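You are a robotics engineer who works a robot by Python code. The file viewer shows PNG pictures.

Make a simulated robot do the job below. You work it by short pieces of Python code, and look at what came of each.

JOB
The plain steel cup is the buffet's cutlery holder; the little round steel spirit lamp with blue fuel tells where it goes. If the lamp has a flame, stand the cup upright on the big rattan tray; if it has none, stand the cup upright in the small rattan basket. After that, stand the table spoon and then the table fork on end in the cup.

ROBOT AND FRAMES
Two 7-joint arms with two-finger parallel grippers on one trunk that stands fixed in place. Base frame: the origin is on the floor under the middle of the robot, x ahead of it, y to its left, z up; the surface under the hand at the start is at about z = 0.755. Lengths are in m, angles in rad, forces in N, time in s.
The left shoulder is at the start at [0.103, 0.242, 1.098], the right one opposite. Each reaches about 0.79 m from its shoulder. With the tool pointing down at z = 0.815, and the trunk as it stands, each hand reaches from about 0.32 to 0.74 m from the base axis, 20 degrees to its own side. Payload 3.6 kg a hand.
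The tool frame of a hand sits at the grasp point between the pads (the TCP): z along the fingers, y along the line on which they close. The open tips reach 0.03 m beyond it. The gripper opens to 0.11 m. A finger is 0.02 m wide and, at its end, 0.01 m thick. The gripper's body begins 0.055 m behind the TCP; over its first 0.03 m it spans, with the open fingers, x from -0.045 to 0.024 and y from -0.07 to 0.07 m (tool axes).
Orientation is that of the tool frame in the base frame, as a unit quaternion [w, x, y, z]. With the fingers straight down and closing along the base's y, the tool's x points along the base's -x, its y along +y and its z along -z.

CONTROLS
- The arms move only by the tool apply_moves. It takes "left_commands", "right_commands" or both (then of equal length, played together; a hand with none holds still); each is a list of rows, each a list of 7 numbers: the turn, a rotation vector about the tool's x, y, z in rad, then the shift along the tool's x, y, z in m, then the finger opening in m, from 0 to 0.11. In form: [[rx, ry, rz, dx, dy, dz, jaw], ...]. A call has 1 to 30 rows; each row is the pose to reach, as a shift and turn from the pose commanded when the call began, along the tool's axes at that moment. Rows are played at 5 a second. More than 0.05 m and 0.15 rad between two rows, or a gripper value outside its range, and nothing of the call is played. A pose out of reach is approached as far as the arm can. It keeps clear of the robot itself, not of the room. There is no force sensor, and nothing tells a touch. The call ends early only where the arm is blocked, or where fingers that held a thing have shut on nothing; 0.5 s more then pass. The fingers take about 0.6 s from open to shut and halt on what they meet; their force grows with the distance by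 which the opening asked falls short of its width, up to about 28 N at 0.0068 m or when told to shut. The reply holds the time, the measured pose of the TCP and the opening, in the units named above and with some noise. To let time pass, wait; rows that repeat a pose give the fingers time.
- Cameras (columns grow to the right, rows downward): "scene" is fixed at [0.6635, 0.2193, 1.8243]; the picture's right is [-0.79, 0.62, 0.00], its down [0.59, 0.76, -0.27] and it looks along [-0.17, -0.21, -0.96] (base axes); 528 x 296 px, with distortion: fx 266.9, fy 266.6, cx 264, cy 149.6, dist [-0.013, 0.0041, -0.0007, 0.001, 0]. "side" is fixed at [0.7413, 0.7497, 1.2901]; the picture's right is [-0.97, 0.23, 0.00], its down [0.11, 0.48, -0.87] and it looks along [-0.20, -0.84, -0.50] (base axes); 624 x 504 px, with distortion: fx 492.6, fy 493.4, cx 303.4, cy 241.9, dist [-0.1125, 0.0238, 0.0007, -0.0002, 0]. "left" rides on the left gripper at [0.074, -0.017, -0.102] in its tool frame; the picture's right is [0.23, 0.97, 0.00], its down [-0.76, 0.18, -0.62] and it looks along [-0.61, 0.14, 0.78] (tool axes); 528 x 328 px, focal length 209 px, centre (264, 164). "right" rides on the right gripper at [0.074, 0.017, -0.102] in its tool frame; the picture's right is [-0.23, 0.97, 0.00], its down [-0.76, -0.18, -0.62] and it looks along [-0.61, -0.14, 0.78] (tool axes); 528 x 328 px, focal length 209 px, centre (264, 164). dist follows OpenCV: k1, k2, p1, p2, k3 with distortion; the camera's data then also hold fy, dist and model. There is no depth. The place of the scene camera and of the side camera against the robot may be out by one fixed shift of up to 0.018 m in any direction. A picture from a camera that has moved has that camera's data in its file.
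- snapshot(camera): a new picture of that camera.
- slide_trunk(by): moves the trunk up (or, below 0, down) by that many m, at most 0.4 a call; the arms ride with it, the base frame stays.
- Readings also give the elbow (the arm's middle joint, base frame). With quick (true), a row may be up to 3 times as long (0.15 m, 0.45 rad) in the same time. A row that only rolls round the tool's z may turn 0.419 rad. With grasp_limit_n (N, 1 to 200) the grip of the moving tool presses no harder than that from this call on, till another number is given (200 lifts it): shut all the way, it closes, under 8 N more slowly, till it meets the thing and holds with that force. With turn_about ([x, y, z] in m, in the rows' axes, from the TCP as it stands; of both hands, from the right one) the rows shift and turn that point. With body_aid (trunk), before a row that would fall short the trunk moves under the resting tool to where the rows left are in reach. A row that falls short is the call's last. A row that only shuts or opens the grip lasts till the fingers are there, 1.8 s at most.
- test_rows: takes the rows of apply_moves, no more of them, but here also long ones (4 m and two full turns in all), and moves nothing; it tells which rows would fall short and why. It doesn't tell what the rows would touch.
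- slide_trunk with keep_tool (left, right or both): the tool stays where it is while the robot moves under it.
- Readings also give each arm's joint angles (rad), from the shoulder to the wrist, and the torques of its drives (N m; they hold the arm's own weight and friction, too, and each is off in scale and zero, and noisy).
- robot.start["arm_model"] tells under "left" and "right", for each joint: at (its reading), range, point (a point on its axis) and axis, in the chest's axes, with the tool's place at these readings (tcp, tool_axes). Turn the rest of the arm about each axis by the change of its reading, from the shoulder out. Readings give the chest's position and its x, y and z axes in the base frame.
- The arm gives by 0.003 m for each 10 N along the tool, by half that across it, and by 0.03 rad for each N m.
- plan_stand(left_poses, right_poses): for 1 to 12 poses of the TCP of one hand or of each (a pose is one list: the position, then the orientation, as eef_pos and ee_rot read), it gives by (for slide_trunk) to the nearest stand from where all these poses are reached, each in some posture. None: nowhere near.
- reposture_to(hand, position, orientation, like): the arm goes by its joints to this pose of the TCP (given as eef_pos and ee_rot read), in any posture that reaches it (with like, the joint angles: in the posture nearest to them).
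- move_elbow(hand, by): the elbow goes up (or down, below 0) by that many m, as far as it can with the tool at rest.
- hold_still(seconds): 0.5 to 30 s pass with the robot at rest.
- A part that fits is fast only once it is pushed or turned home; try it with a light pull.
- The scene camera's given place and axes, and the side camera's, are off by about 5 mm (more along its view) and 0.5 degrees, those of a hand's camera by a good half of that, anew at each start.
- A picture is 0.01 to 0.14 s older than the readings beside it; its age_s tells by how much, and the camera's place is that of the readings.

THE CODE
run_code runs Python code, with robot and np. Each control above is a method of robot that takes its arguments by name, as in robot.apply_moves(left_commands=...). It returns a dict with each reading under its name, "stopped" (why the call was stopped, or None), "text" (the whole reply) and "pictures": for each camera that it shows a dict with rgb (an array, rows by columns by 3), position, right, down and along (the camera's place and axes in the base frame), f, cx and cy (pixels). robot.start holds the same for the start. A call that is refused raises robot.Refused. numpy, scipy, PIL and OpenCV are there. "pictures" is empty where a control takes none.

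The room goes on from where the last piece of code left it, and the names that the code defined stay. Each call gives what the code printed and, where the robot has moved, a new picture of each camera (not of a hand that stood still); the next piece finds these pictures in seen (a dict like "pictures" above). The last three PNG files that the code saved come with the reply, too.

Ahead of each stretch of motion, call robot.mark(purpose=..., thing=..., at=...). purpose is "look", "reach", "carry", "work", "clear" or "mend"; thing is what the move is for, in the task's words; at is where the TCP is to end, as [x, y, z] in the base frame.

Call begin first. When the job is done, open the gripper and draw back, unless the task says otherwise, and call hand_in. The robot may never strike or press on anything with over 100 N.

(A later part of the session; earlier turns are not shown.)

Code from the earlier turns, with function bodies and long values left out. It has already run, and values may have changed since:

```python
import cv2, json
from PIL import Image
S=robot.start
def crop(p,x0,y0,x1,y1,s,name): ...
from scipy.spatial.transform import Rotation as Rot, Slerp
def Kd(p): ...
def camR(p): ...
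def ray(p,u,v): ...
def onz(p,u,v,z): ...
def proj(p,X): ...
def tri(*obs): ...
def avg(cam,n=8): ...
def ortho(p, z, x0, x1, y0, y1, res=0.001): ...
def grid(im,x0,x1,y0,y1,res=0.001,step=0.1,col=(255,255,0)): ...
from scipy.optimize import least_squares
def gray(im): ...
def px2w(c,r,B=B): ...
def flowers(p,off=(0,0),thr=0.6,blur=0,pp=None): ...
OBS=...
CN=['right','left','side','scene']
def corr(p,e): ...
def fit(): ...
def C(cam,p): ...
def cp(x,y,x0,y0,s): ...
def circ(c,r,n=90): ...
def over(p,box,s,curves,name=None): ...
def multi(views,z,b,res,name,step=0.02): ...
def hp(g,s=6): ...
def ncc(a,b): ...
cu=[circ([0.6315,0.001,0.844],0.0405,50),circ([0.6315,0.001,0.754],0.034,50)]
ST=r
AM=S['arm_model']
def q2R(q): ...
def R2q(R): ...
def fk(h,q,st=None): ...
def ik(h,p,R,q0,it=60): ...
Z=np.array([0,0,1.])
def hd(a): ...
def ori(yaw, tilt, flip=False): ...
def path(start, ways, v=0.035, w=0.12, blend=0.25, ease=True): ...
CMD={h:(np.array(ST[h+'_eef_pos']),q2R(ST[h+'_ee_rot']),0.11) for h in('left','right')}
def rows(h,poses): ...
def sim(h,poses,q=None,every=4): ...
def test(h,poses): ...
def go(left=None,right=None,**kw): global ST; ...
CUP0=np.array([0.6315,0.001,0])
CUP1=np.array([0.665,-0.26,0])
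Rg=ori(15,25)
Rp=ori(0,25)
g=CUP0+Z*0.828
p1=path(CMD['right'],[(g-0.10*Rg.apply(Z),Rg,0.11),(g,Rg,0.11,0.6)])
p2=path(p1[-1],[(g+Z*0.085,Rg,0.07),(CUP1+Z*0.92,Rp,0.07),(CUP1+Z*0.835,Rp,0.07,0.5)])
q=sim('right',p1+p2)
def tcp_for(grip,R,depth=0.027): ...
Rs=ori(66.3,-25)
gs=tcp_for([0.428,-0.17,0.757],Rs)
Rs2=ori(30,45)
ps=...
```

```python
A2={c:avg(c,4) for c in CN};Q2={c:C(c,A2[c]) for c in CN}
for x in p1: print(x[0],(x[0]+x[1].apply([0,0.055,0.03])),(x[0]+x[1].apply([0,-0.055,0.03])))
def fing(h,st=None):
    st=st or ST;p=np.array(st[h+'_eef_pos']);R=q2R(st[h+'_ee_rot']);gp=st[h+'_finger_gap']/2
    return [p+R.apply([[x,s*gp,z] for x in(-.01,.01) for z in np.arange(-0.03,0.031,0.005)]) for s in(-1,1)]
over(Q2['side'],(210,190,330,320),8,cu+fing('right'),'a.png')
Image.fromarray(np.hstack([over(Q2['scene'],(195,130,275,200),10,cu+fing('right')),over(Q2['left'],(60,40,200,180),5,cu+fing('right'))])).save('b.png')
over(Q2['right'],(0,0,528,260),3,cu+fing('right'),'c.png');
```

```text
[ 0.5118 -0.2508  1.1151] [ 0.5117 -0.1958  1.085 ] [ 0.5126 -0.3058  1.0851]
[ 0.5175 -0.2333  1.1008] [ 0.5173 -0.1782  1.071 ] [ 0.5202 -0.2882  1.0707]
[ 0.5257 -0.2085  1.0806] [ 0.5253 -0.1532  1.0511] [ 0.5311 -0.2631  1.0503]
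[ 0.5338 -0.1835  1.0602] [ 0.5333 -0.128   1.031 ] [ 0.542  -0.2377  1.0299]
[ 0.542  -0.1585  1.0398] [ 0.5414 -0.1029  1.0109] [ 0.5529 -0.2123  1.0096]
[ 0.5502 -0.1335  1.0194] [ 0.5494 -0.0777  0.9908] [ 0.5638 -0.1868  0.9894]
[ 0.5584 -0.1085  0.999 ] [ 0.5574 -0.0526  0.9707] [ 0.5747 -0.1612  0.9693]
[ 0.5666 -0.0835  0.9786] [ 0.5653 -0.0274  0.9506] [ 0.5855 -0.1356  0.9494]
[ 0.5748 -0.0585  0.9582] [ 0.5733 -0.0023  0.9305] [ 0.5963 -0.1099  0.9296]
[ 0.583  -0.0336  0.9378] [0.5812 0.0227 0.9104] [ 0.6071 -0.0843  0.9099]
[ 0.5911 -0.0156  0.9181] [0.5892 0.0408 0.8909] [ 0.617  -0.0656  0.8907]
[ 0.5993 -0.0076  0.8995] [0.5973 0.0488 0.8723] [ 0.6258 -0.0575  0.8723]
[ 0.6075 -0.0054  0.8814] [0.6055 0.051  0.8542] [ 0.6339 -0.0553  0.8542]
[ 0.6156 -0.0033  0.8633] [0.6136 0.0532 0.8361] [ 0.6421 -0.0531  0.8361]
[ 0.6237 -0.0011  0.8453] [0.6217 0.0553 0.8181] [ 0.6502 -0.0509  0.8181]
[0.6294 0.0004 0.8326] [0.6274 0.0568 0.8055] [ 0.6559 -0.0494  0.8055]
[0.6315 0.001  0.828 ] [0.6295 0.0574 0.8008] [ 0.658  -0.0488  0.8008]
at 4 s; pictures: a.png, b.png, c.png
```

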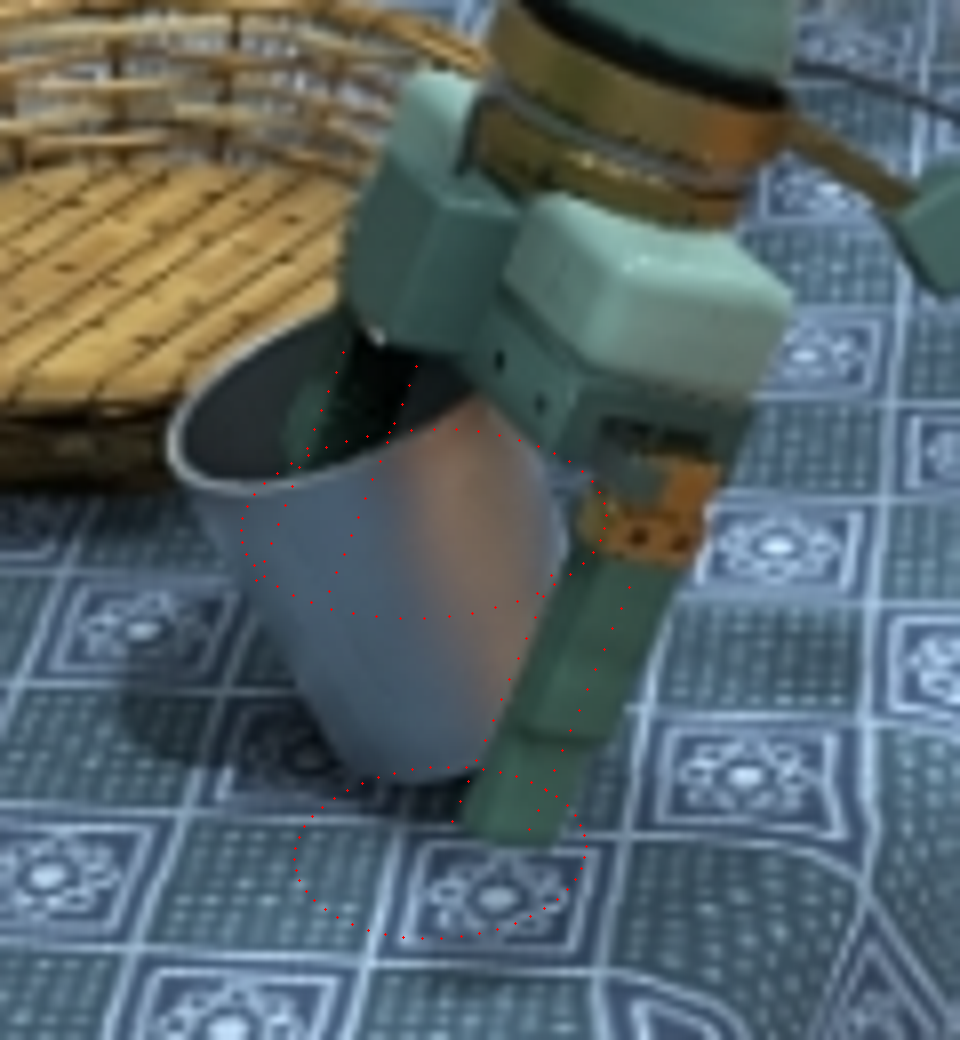

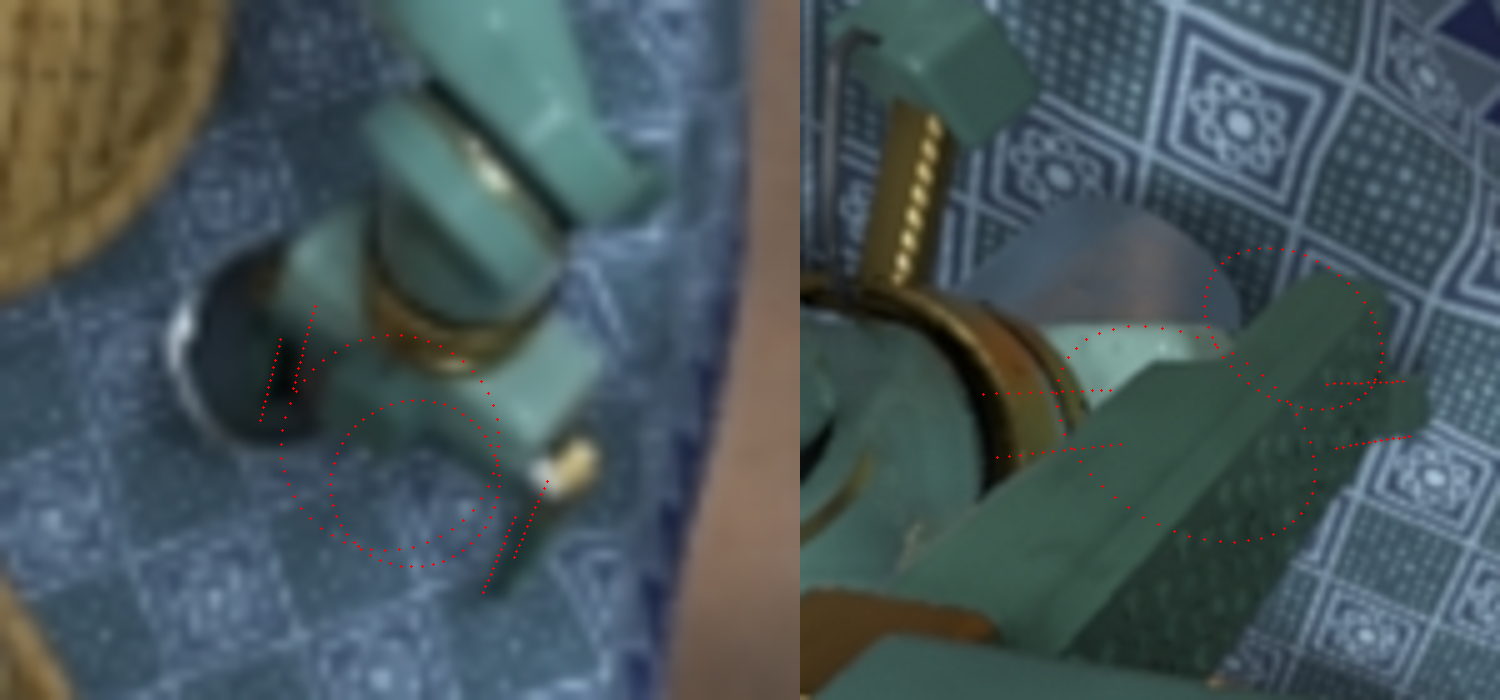

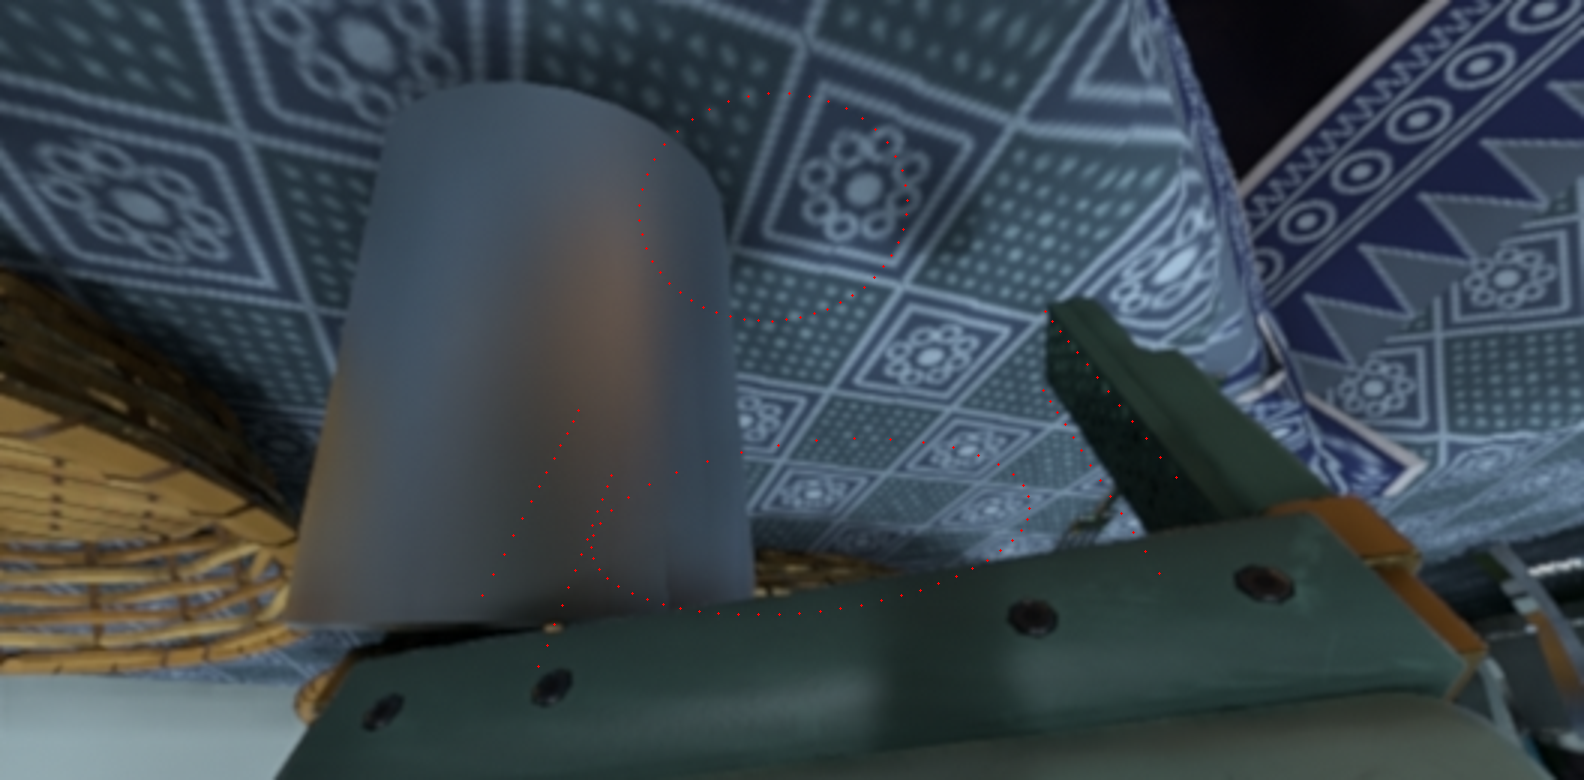

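```python
def cupcurves(x,n=200,rt=0.0398,rb=0.034,H=0.09):
    R=Rot.from_rotvec([x[3],x[4],0]);b=np.array(x[:3])
    return b+R.apply(circ([0,0,H],rt,n)),b+R.apply(circ([0,0,0],rb,n))
def dcurve(p,cv,uv):
    P2=proj(p,cv);a=P2[:-1];d=P2[1:]-a;out=[]
    for u in uv:
        t=np.clip(((u-a)*d).sum(1)/(d*d).sum(1),0,1);out.append(np.linalg.norm(a+t[:,None]*d-u,axis=1).min())
    return np.array(out)
def dhull(p,cvs,uv):
    h=cv2.convexHull(proj(p,np.vstack(cvs)).astype(np.float32))
    return np.array([cv2.pointPolygonTest(h,(float(u),float(v)),True) for u,v in uv])
def U(l,x0,y0,s): return np.array([cp(a,b,x0,y0,s) for a,b in l])
rimo=[('side',U([(172,440),(187,395),(230,355),(290,325),(335,308),(185,473),(240,488),(300,481),(360,462),(420,435),(480,398)],210,190,8)),('scene',U([(178,340),(200,280),(250,245),(195,405),(240,442),(290,450)],195,130,10)),('right',U([(290,618),(350,629),(450,628),(550,622)],0,0,3))]
silo=[('side',U([(200,515),(270,640),(350,768),(400,782),(450,780),(540,475),(568,530)],210,190,8)),('right',U([(400,110),(450,88),(520,82),(600,98),(670,135),(715,190),(380,160),(340,370),(295,580),(725,230),(740,400),(753,580)],0,0,3)),('left',U([(200,265),(290,200),(350,208),(410,250),(438,300)],60,40,5))]
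def rs(x):
    t,b=cupcurves(x)
    return np.concatenate([dcurve(Q2[c],t,u) for c,u in rimo]+[dhull(Q2[c],[t,b],u) for c,u in silo])
s=least_squares(rs,[0.63,-0.05,0.77,0.05,0.45],diff_step=1e-3,x_scale=[.01,.01,.01,.1,.1]);xc=s.x
print(xc,np.degrees(np.linalg.norm(xc[3:])),np.abs(s.fun).mean())
t,b=cupcurves(xc,60);print('lowest',b[b[:,2].argmin()],'rim centre',t[:-1].mean(0))
Rc=Rot.from_rotvec([xc[3],xc[4],0]);pT=np.array(ST['right_eef_pos']);RT=q2R(ST['right_ee_rot'])
for z in(0.03,0.01,-0.01,-0.03,-0.045):
    for x in(-.01,.01):
        for y in(-0.055,-0.066):
            l=Rc.inv().apply(pT+RT.apply([x,y,z])-xc[:3]);print((x,y,z),l,'r',round(np.hypot(*l[:2]),4),'wall',round(0.034+0.0058*l[2]/0.09,4))
print(RT.inv().apply(t[::4]-pT))
over(Q2['side'],(210,190,330,320),8,[t,b],'a.png');over(Q2['right'],(0,0,528,260),3,[t,b],'c.png');
```

```text
[ 0.6171 -0.0469  0.7638  0.0426  0.2706] 15.697126952218127 0.6934701221710031
lowest [ 0.6497 -0.0503  0.7546] rim centre [ 0.6412 -0.0507  0.8505]
(-0.01, -0.055, 0.03) [0.0354 0.0037 0.0526] r 0.0356 wall 0.0374
(-0.01, -0.066, 0.03) [ 0.0381 -0.0069  0.0538] r 0.0387 wall 0.0375
(0.01, -0.055, 0.03) [ 0.0208 -0.0015  0.04  ] r 0.0208 wall 0.0366
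(0.01, -0.066, 0.03) [ 0.0234 -0.0121  0.0412] r 0.0264 wall 0.0367
(-0.01, -0.055, 0.01) [0.0227 0.0023 0.0679] r 0.0228 wall 0.0384
(-0.01, -0.066, 0.01) [ 0.0254 -0.0083  0.0692] r 0.0267 wall 0.0385
(0.01, -0.055, 0.01) [ 0.0081 -0.0029  0.0553] r 0.0086 wall 0.0376
(0.01, -0.066, 0.01) [ 0.0107 -0.0135  0.0566] r 0.0172 wall 0.0376
(-0.01, -0.055, -0.01) [0.01   0.0009 0.0833] r 0.0101 wall 0.0394
(-0.01, -0.066, -0.01) [ 0.0127 -0.0097  0.0845] r 0.016 wall 0.0394
(0.01, -0.055, -0.01) [-0.0046 -0.0043  0.0707] r 0.0063 wall 0.0386
(0.01, -0.066, -0.01) [-0.002  -0.0149  0.0719] r 0.015 wall 0.0386
(-0.01, -0.055, -0.03) [-0.0027 -0.0006  0.0987] r 0.0028 wall 0.0404
(-0.01, -0.066, -0.03) [-0.     -0.0112  0.0999] r 0.0112 wall 0.0404
(0.01, -0.055, -0.03) [-0.0174 -0.0057  0.0861] r 0.0183 wall 0.0395
(0.01, -0.066, -0.03) [-0.0147 -0.0163  0.0873] r 0.0219 wall 0.0396
(-0.01, -0.055, -0.045) [-0.0122 -0.0016  0.1102] r 0.0123 wall 0.0411
(-0.01, -0.066, -0.045) [-0.0096 -0.0122  0.1114] r 0.0155 wall 0.0412
(0.01, -0.055, -0.045) [-0.0269 -0.0068  0.0976] r 0.0277 wall 0.0403
(0.01, -0.066, -0.045) [-0.0242 -0.0174  0.0988] r 0.0298 wall 0.0404
[[-0.0358 -0.0638  0.0037]
 [-0.0374 -0.0471  0.0026]
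 [-0.0336 -0.0316 -0.0028]
 [-0.0249 -0.0202 -0.0116]
 [-0.0129 -0.0148 -0.0221]
 [ 0.0002 -0.0165 -0.0326]
 [ 0.012  -0.0249 -0.0411]
 [ 0.0205 -0.0385 -0.0461]
 [ 0.0242 -0.0549 -0.0467]
 [ 0.0223 -0.0712 -0.0428]
 [ 0.0153 -0.0844 -0.0352]
 [ 0.0043 -0.0922 -0.0251]
 [-0.0086 -0.0932 -0.0143]
 [-0.0212 -0.0872 -0.0049]
 [-0.0311 -0.0753  0.0016]]
at 4 s; pictures: a.png, c.png
```

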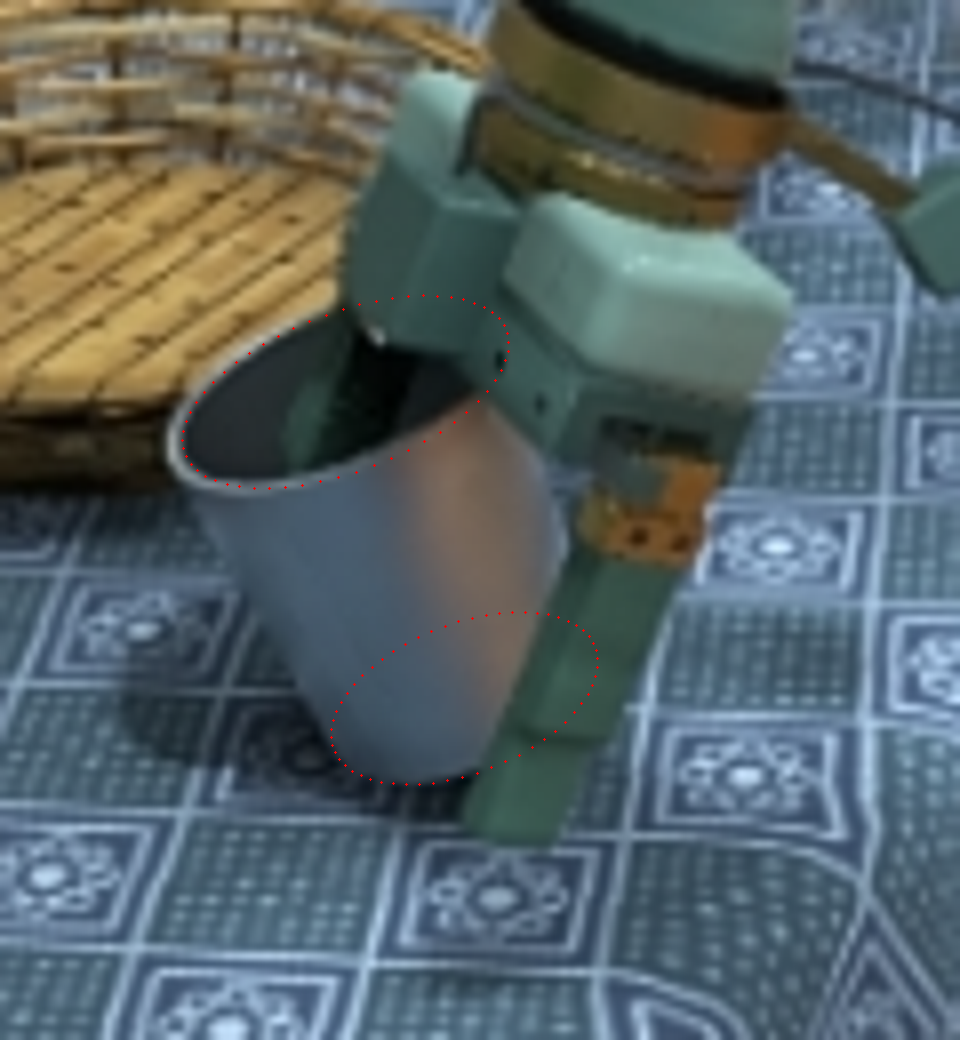

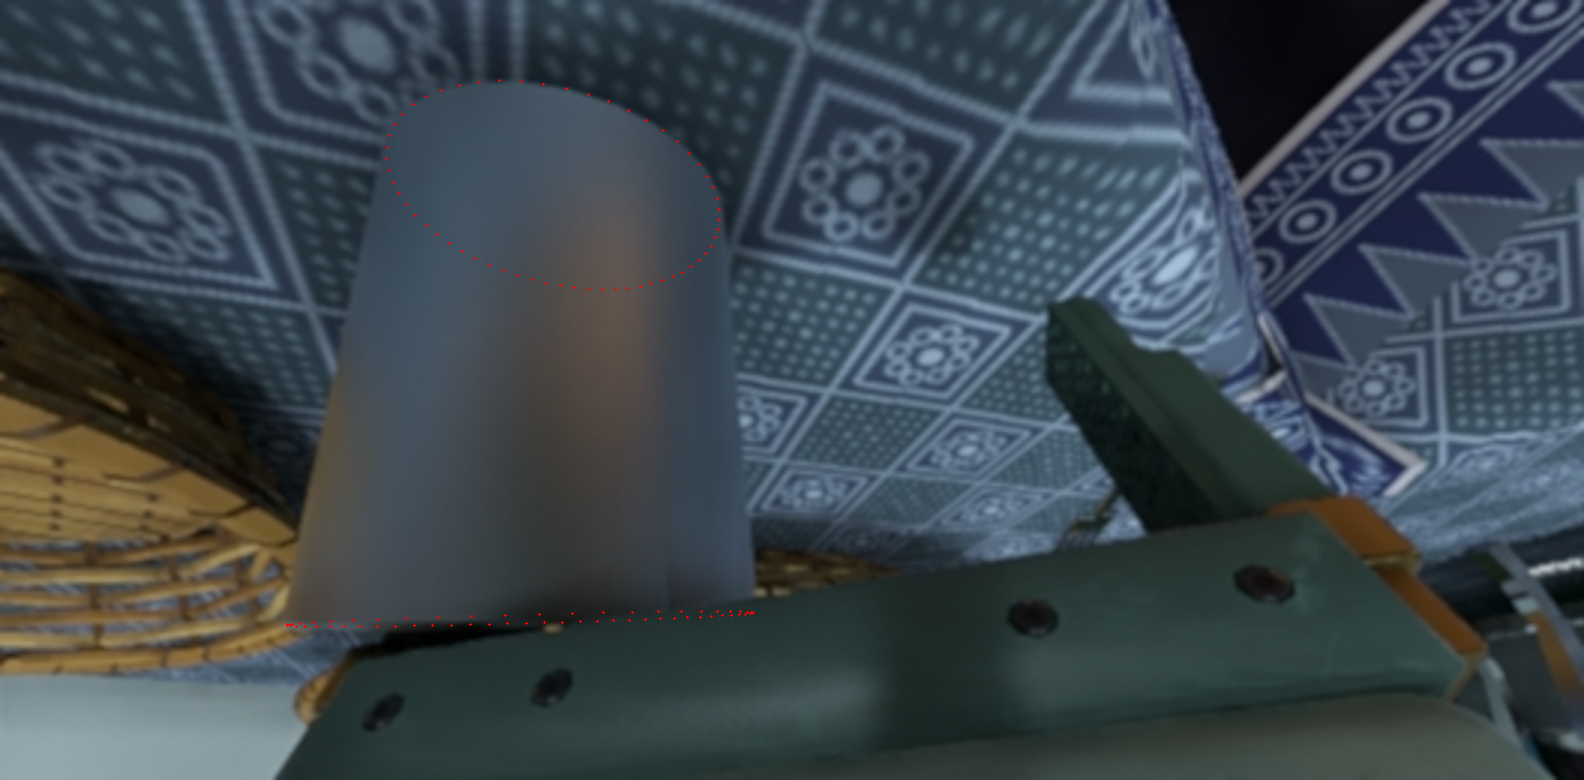

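```python
zt=Rg.apply(Z)
robot.mark(purpose='mend',thing='plain steel cup',at=(g-0.075*zt).tolist())
go(right=path(CMD['right'],[(g-0.04*zt,Rg,0.11,0.2),(g-0.075*zt,Rg,0.11,0.5)]))
def look(cams=CN,n=4): 
    raw={c:avg(c,n) for c in cams};return raw,{c:C(c,raw[c]) for c in cams}
A3,Q3=look()
cv=list(cupcurves([0.616,-0.047,0.754,0,0],60))
Image.fromarray(np.hstack([over(Q3['side'],(220,200,320,310),7,cv),over(Q3['scene'],(195,130,265,207),10,cv)])).save('a.png');over(Q3['right'],(0,0,528,260),3,cv,'c.png');
```

```text
right 6.7 [0.6007, -0.0065, 0.8955] err [-0.0002  0.0007 -0.0005] [-0.      0.0012 -0.0029] gap 0.11 
 q [1.731, 0.262, -1.569, 1.538, 1.59, -1.585, 1.538] 
 tau [17.7, -0.17, 6.78, -1.07, -0.22, 0.1, -0.15] elbow [0.4118, -0.2914, 1.0757] chest [0.0852, -0.0001, 1.1036]
at 7 s; pictures: scene, right, side, a.png, c.png
```

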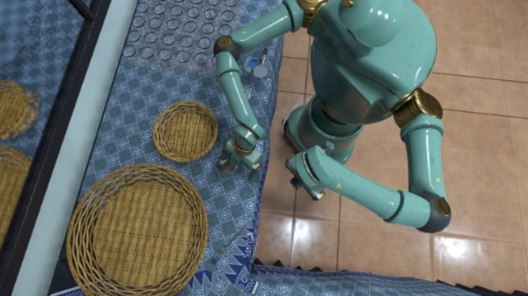

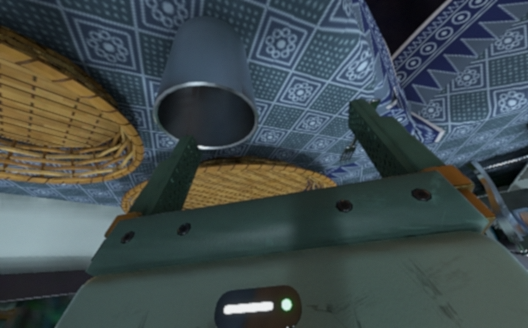

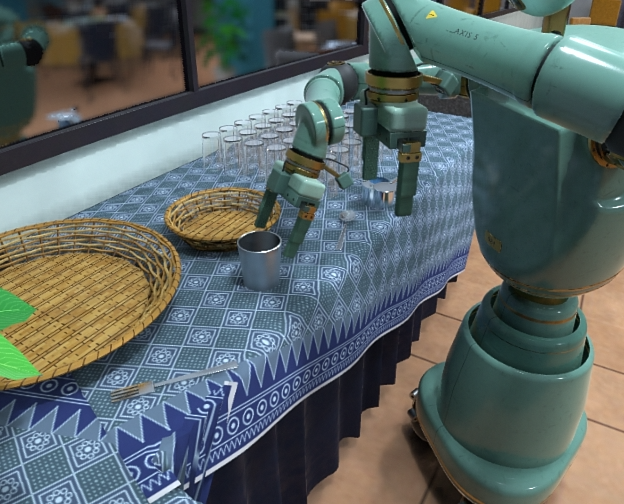

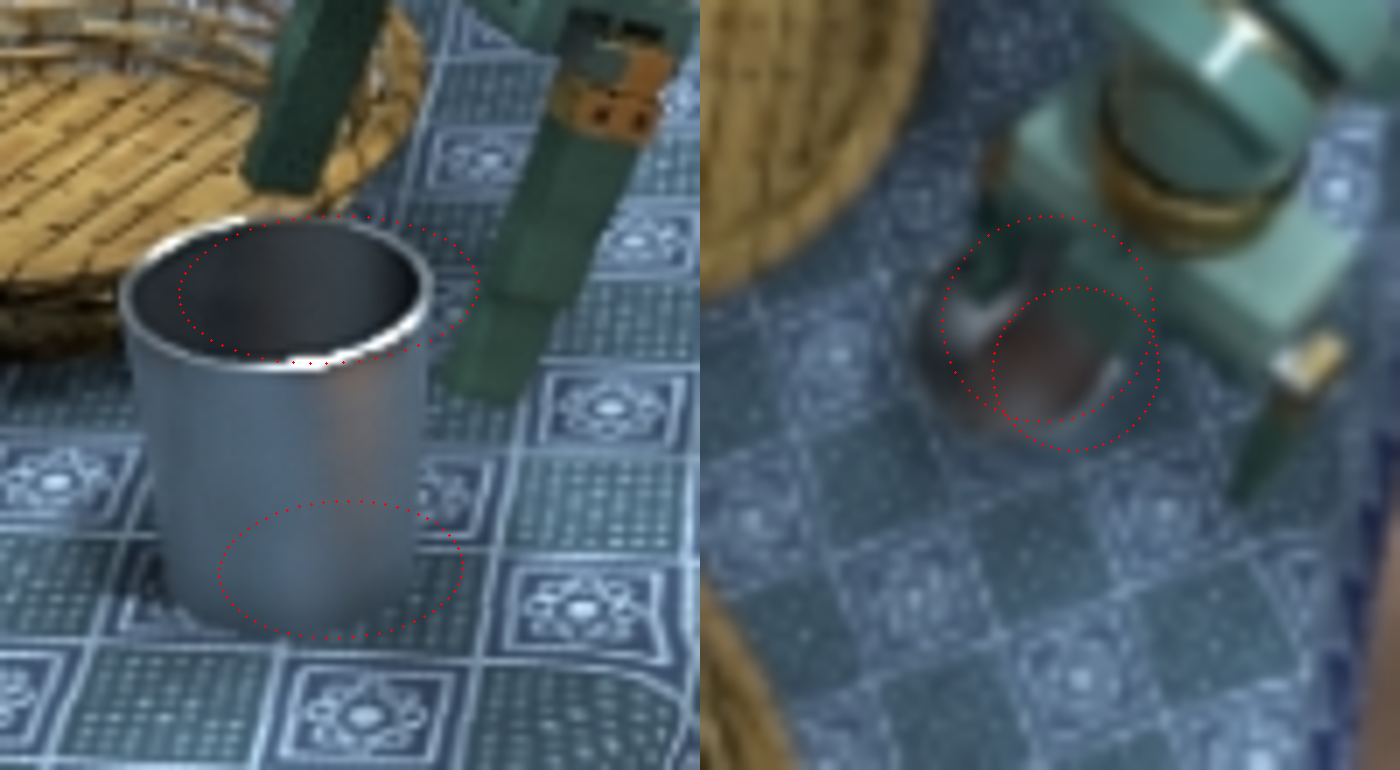

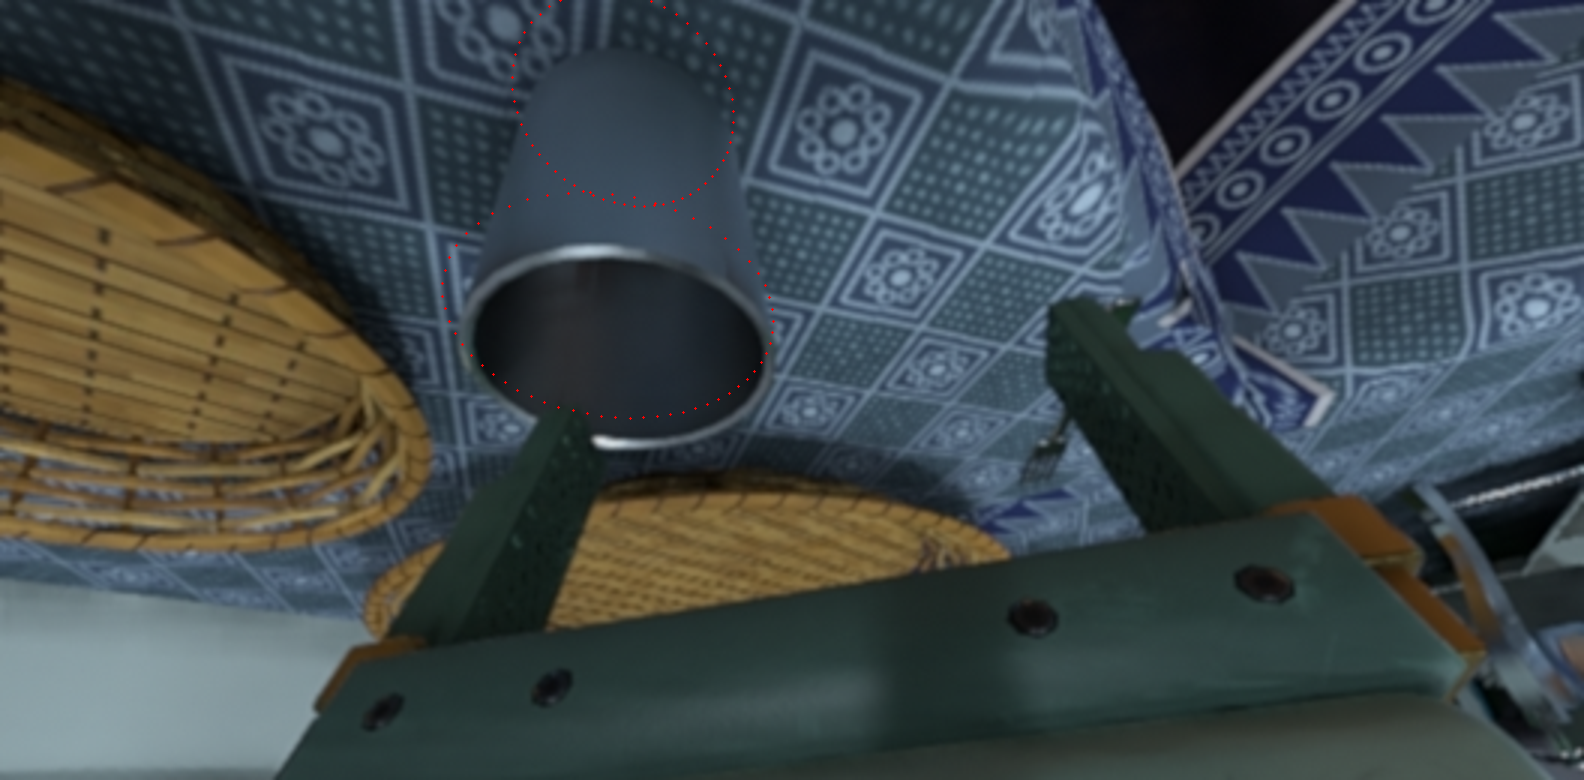

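```python
OBS+= [('right',A2['right'],flowers(A2['right'],thr=0.7)),('right',A3['right'],flowers(A3['right'],thr=0.7))]
XC=fit();Q3={c:C(c,A3[c]) for c in CN}
rimo=[('side',U([(125,298),(170,240),(240,218),(330,220),(400,243),(427,285),(405,332),(310,364),(200,358),(145,333)],220,200,7)),('right',U([(466,335),(500,278),(590,252),(690,267),(755,315),(770,362),(740,415),(660,443),(600,441),(500,395)],0,0,3))]
def rs(x):
    t,b=cupcurves([*x,0,0]);return np.concatenate([dcurve(Q3[c],t,u) for c,u in rimo])
s=least_squares(rs,[0.63,-0.047,0.754],diff_step=1e-4);print(s.x,np.abs(s.fun).mean())
```

```text
right 15 0.17 0.63
left 7 0.11 0.19
side 17 0.06 0.23
scene 19 0.06 0.14
right 2 0.7 1.05
right 5 0.35 0.51
[ 0.5219 -0.1126 -0.0672 -0.0339  0.0338 -0.0673  0.7519] [0.0016 0.0024 0.0002 0.0002 0.0002 0.0003 0.0021]
[[-0.0021 -0.0002 -0.0036  0.0002 -0.0021  0.0015]
 [ 0.0025  0.0017  0.0007 -0.0024 -0.0002  0.0014]
 [ 0.0023 -0.0067 -0.0067  0.0024  0.007   0.0061]
 [ 0.007  -0.0066 -0.0025  0.0035 -0.0025  0.0031]]
[ 0.6297 -0.0493  0.7537] 0.5194132497203607
at 7 s; pictures: none, as the robot has not moved
```

```python
def avg(cam,n=8):
    ps=[robot.snapshot(camera=cam)['pictures'][cam] for i in range(n)]
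    p=dict(ps[-1]);p['rgb']=np.mean([q['rgb'] for q in ps],0).round().astype(np.uint8)
    for k in('position','right','down','along'): p[k]=np.mean([q[k] for q in ps],0)
    p['psd']=np.std([q['position'] for q in ps],0)
    return p
g=np.array([0.630,-0.0485,0.828])
robot.mark(purpose='reach',thing='plain steel cup',at=g.tolist())
go(right=path(CMD['right'],[(g-0.075*zt,Rg,0.11,0.6),(g,Rg,0.11,0.5)]))
```

```text
right 9.5 [0.6285, -0.0478, 0.8284] err [-0.0015  0.0007  0.0004] [-0.002   0.0009 -0.0033] gap 0.11 
 q [1.606, 0.328, -1.592, 1.443, 1.442, -1.412, 1.358] 
 tau [18.31, 0.45, 6.73, 0.21, -0.26, 0.09, -0.04] elbow [0.4001, -0.3163, 1.0393] chest [0.0849, 0.0006, 1.1031]
at 10 s; pictures: scene, right, side
```

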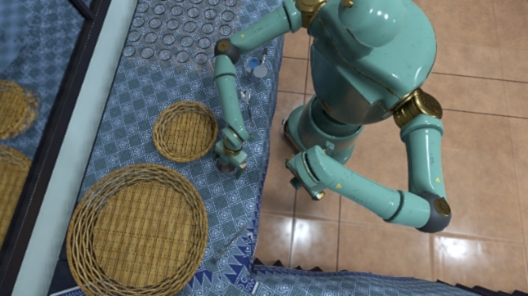

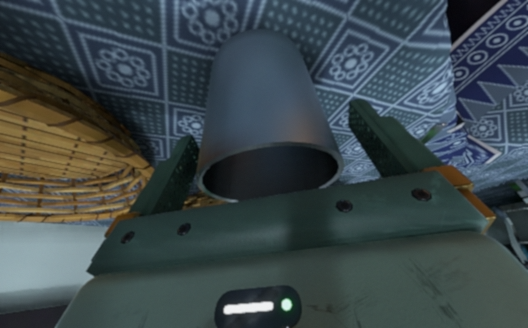

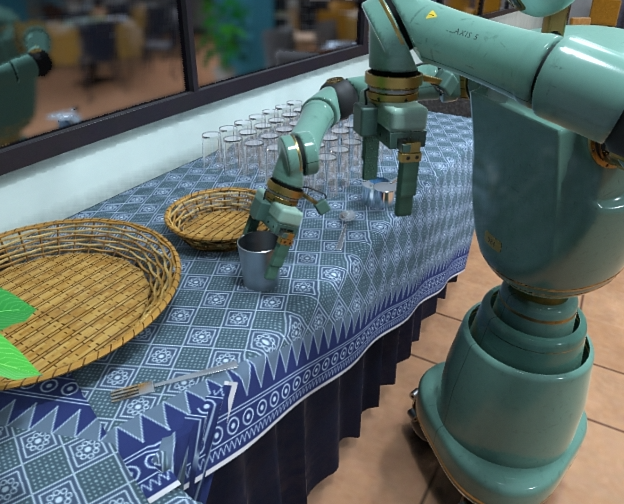

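```python
A4,Q4=look(['right','side'])
go(right=[(g,Rg,0.0)],grasp_limit_n=20)
A5,Q5=look(['right','side'])
print(A4['right']['psd'])
cv=list(cupcurves([0.630,-0.049,0.754,0,0],60))
over(Q5['side'],(220,200,320,310),7,cv+fing('right'),'a.png');over(Q5['right'],(100,0,450,260),3,cv+fing('right'),'c.png');
```

```text
right 11.2 [0.6286, -0.0477, 0.8286] err [-0.0014  0.0008  0.0006] [ 0.0048 -0.0021 -0.0041] gap 0.0817 
 q [1.604, 0.332, -1.59, 1.449, 1.436, -1.407, 1.358] 
 tau [18.26, -0.24, 6.91, -0.08, -0.21, 0.17, -0.2] elbow [0.4036, -0.3174, 1.0376] chest [0.085, 0.0006, 1.1031]
[0. 0. 0.]
at 11 s; pictures: scene, right, side, a.png, c.png
```

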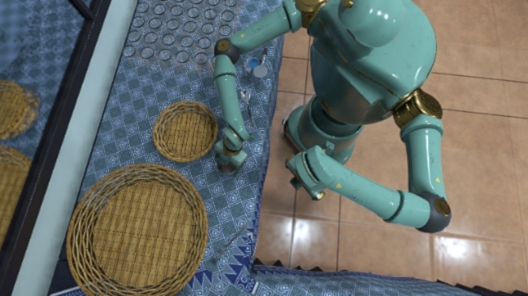

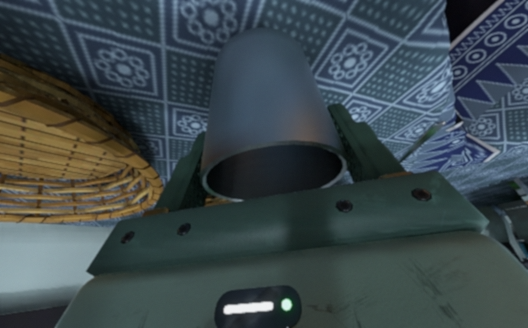

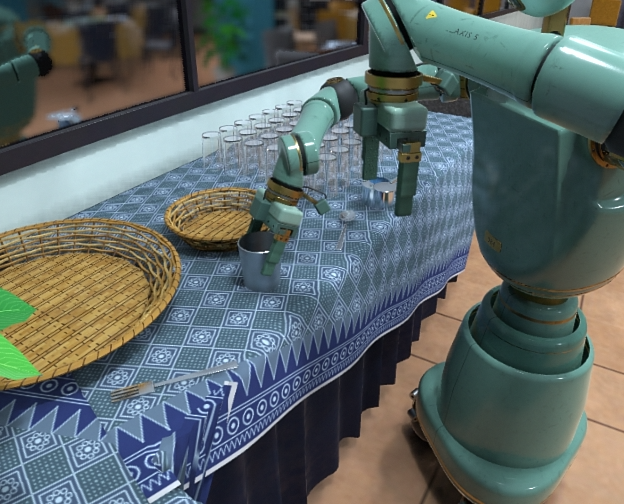

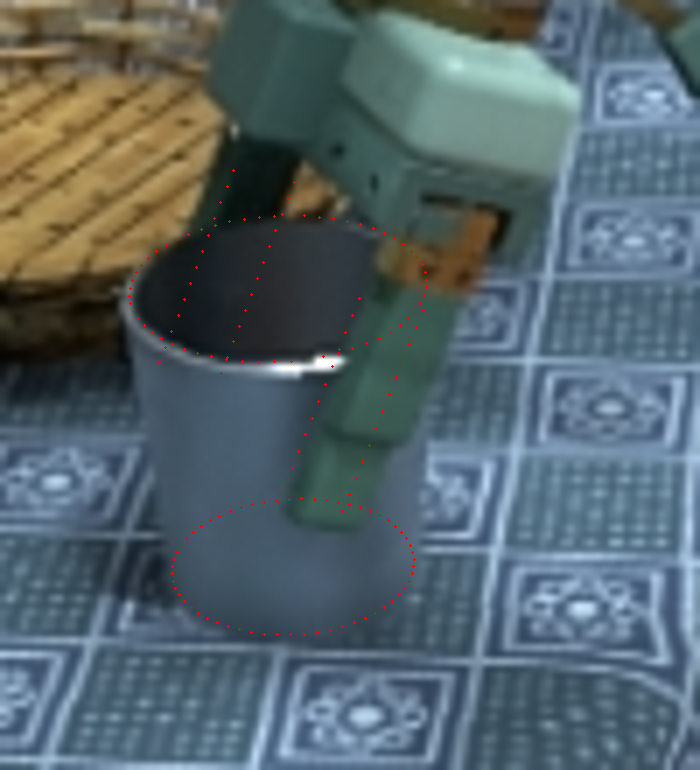

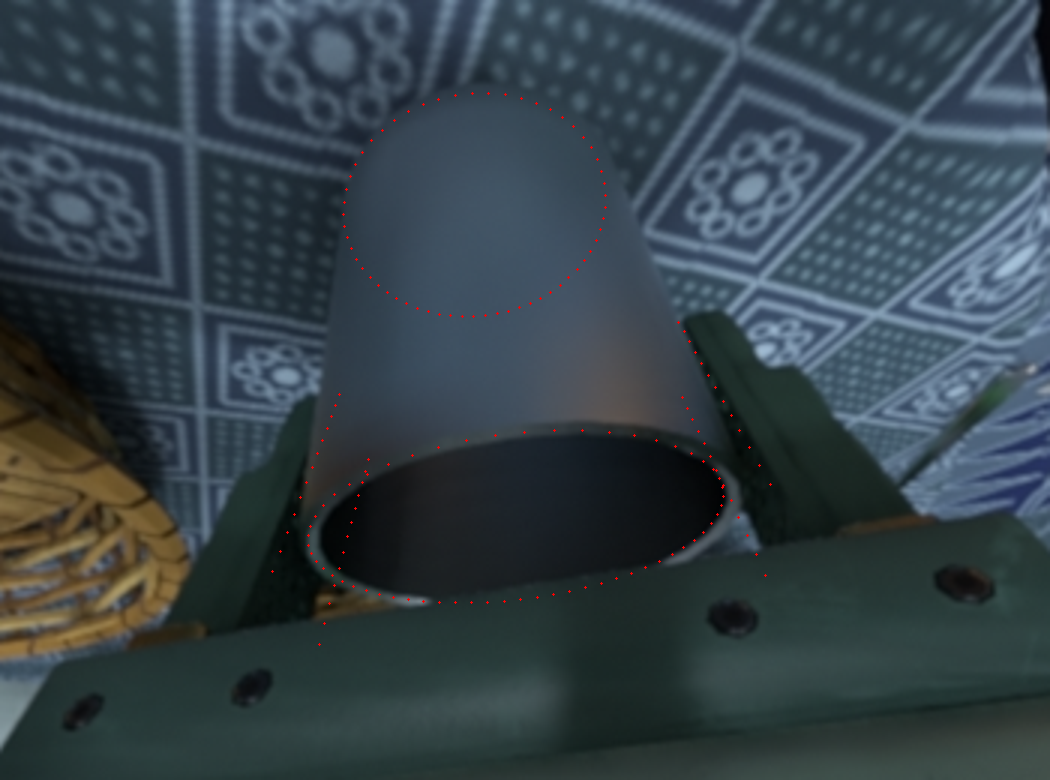

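```python
g1=CUP1+Z*0.835
robot.mark(purpose='carry',thing='plain steel cup',at=g1.tolist())
pp=path((g,Rg,0.0),[(g+Z*0.088,Rg,0,0.7),(CUP1+Z*0.918,Rg,0,0.9),(g1+Z*0.02,Rg,0,0.6),(g1,Rg,0,0.2)])
go(right=pp)
A6,Q6=look(['right','side','scene'])
cv=list(cupcurves([0.665,-0.26,0.7605,0,0],60))
over(Q6['side'],(160,140,300,260),7,cv,'a.png')
Image.fromarray(np.hstack([over(Q5['right'],(150,0,400,230),3,[]),over(Q6['right'],(150,0,400,230),3,cv)])).save('c.png')
```

```text
right 15.4 [0.6633, -0.26, 0.836] err [-0.0017 -0.      0.001 ] [ 0.0048 -0.0021 -0.0041] gap 0.0817 
 q [1.543, 0.759, -1.447, 1.428, 1.56, -1.276, 0.813] 
 tau [17.58, 2.23, 6.79, 0.05, -0.11, 0.32, -0.04] elbow [0.3373, -0.4378, 1.0409] chest [0.085, 0.0004, 1.1029]
at 15 s; pictures: scene, right, side, a.png, c.png
```

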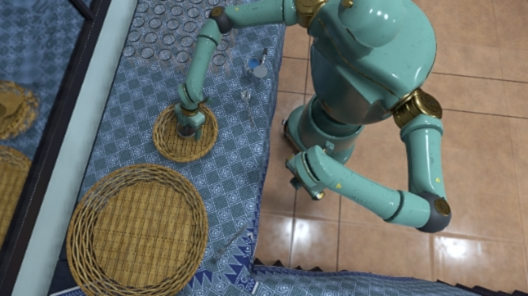

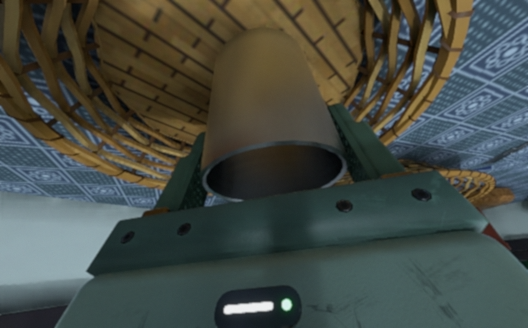

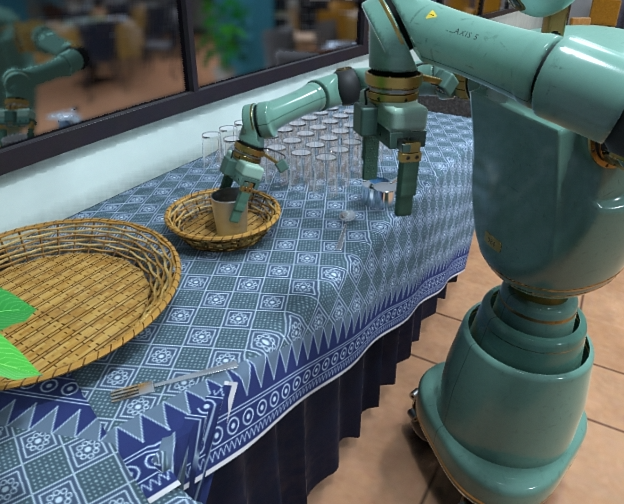

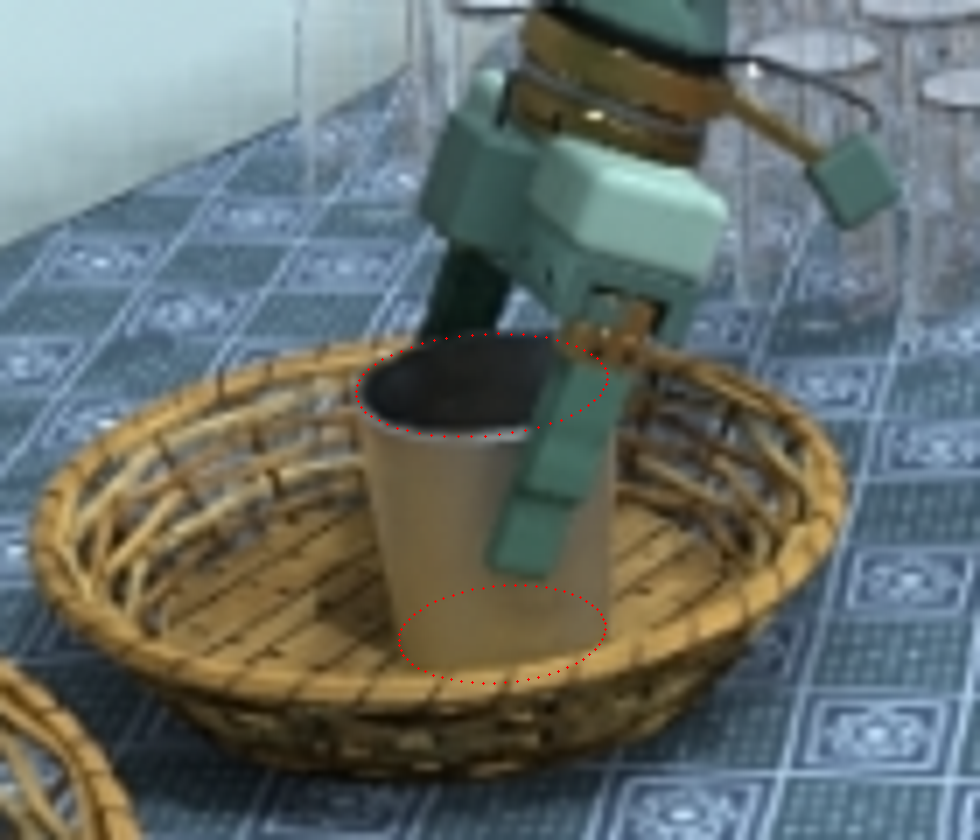

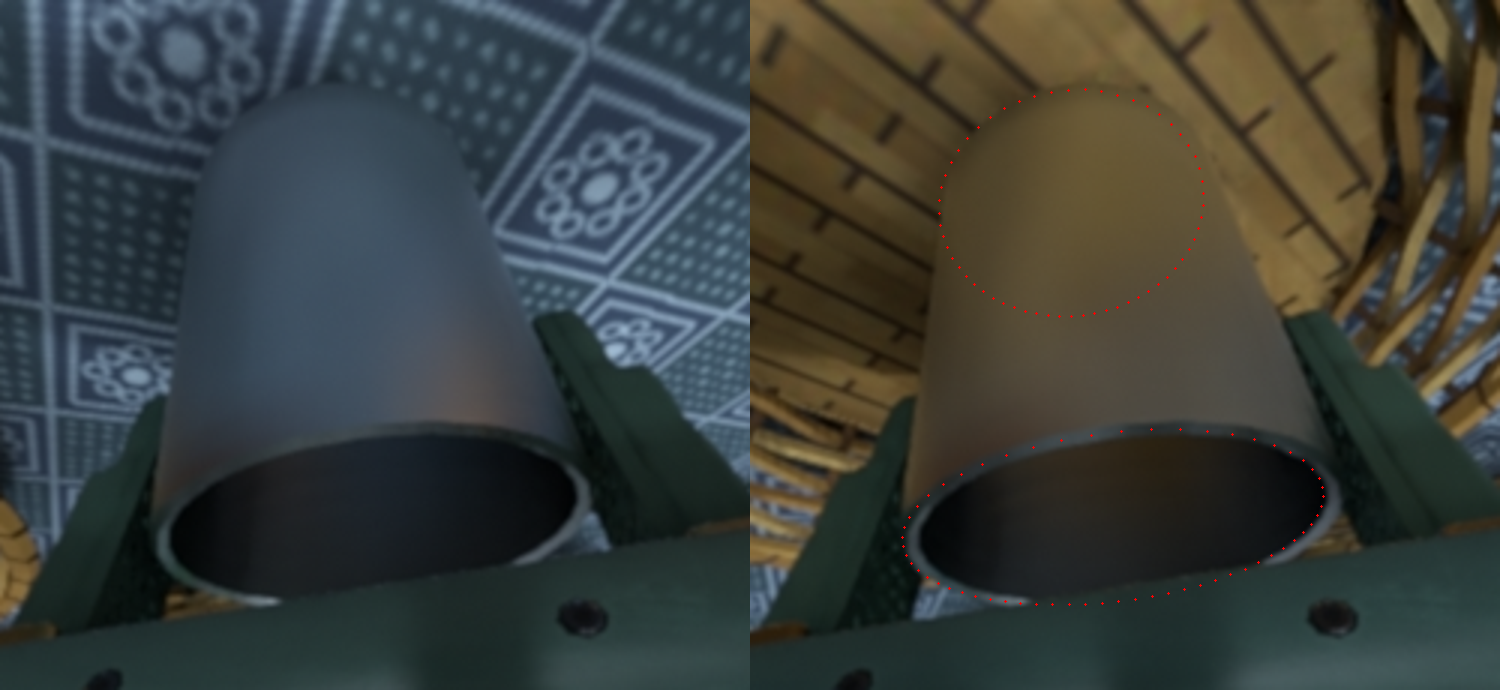

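```python
Rs=ori(66.3,-10);gs=tcp_for([0.426,-0.174,0.757],Rs)
pp=path((g1,Rg,0.11),[(g1-0.085*zt,Rg,0.11,0.7),(gs+Z*0.055,Rs,0.045,0.9)])
test('right',pp)
robot.mark(purpose='clear',thing='plain steel cup',at=g1.tolist())
go(right=[(g1,Rg,0.11)])
robot.mark(purpose='reach',thing='table spoon',at=(gs+Z*0.055).tolist())
go(right=pp)
A7,Q7=look(['right','side','scene'])
multi([Q7['right'],Q7['side']],0.757,(0.35,0.50,-0.32,-0.09),0.0003,'b.png')
over(Q7['right'],(0,0,528,260),3,fing('right'),'c.png');
```

```text
every row is in reach
right 16.0 [0.6631, -0.2595, 0.8363] err [-0.0019  0.0005  0.0013] [ 0.0045 -0.0002 -0.004 ] gap 0.1099 
 q [1.545, 0.759, -1.447, 1.428, 1.56, -1.278, 0.817] 
 tau [17.88, 0.88, 6.85, 0.29, -0.07, 0.29, -0.06] elbow [0.3421, -0.4328, 1.0394] chest [0.085, 0.0005, 1.1029]
right 19.6 [0.4282, -0.169, 0.8382] err [ 0.0003  0.0007 -0.0004] [-0.0019 -0.0061 -0.0034] gap 0.0467 
 q [1.728, 0.675, -1.728, 2.065, 2.084, -1.934, 0.876] 
 tau [15.11, 0.95, 6.0, 0.36, 0.18, -0.11, -0.12] elbow [0.3659, -0.4152, 1.074] chest [0.0849, 0.0001, 1.1028]
at 20 s; pictures: scene, right, side, b.png, c.png
```

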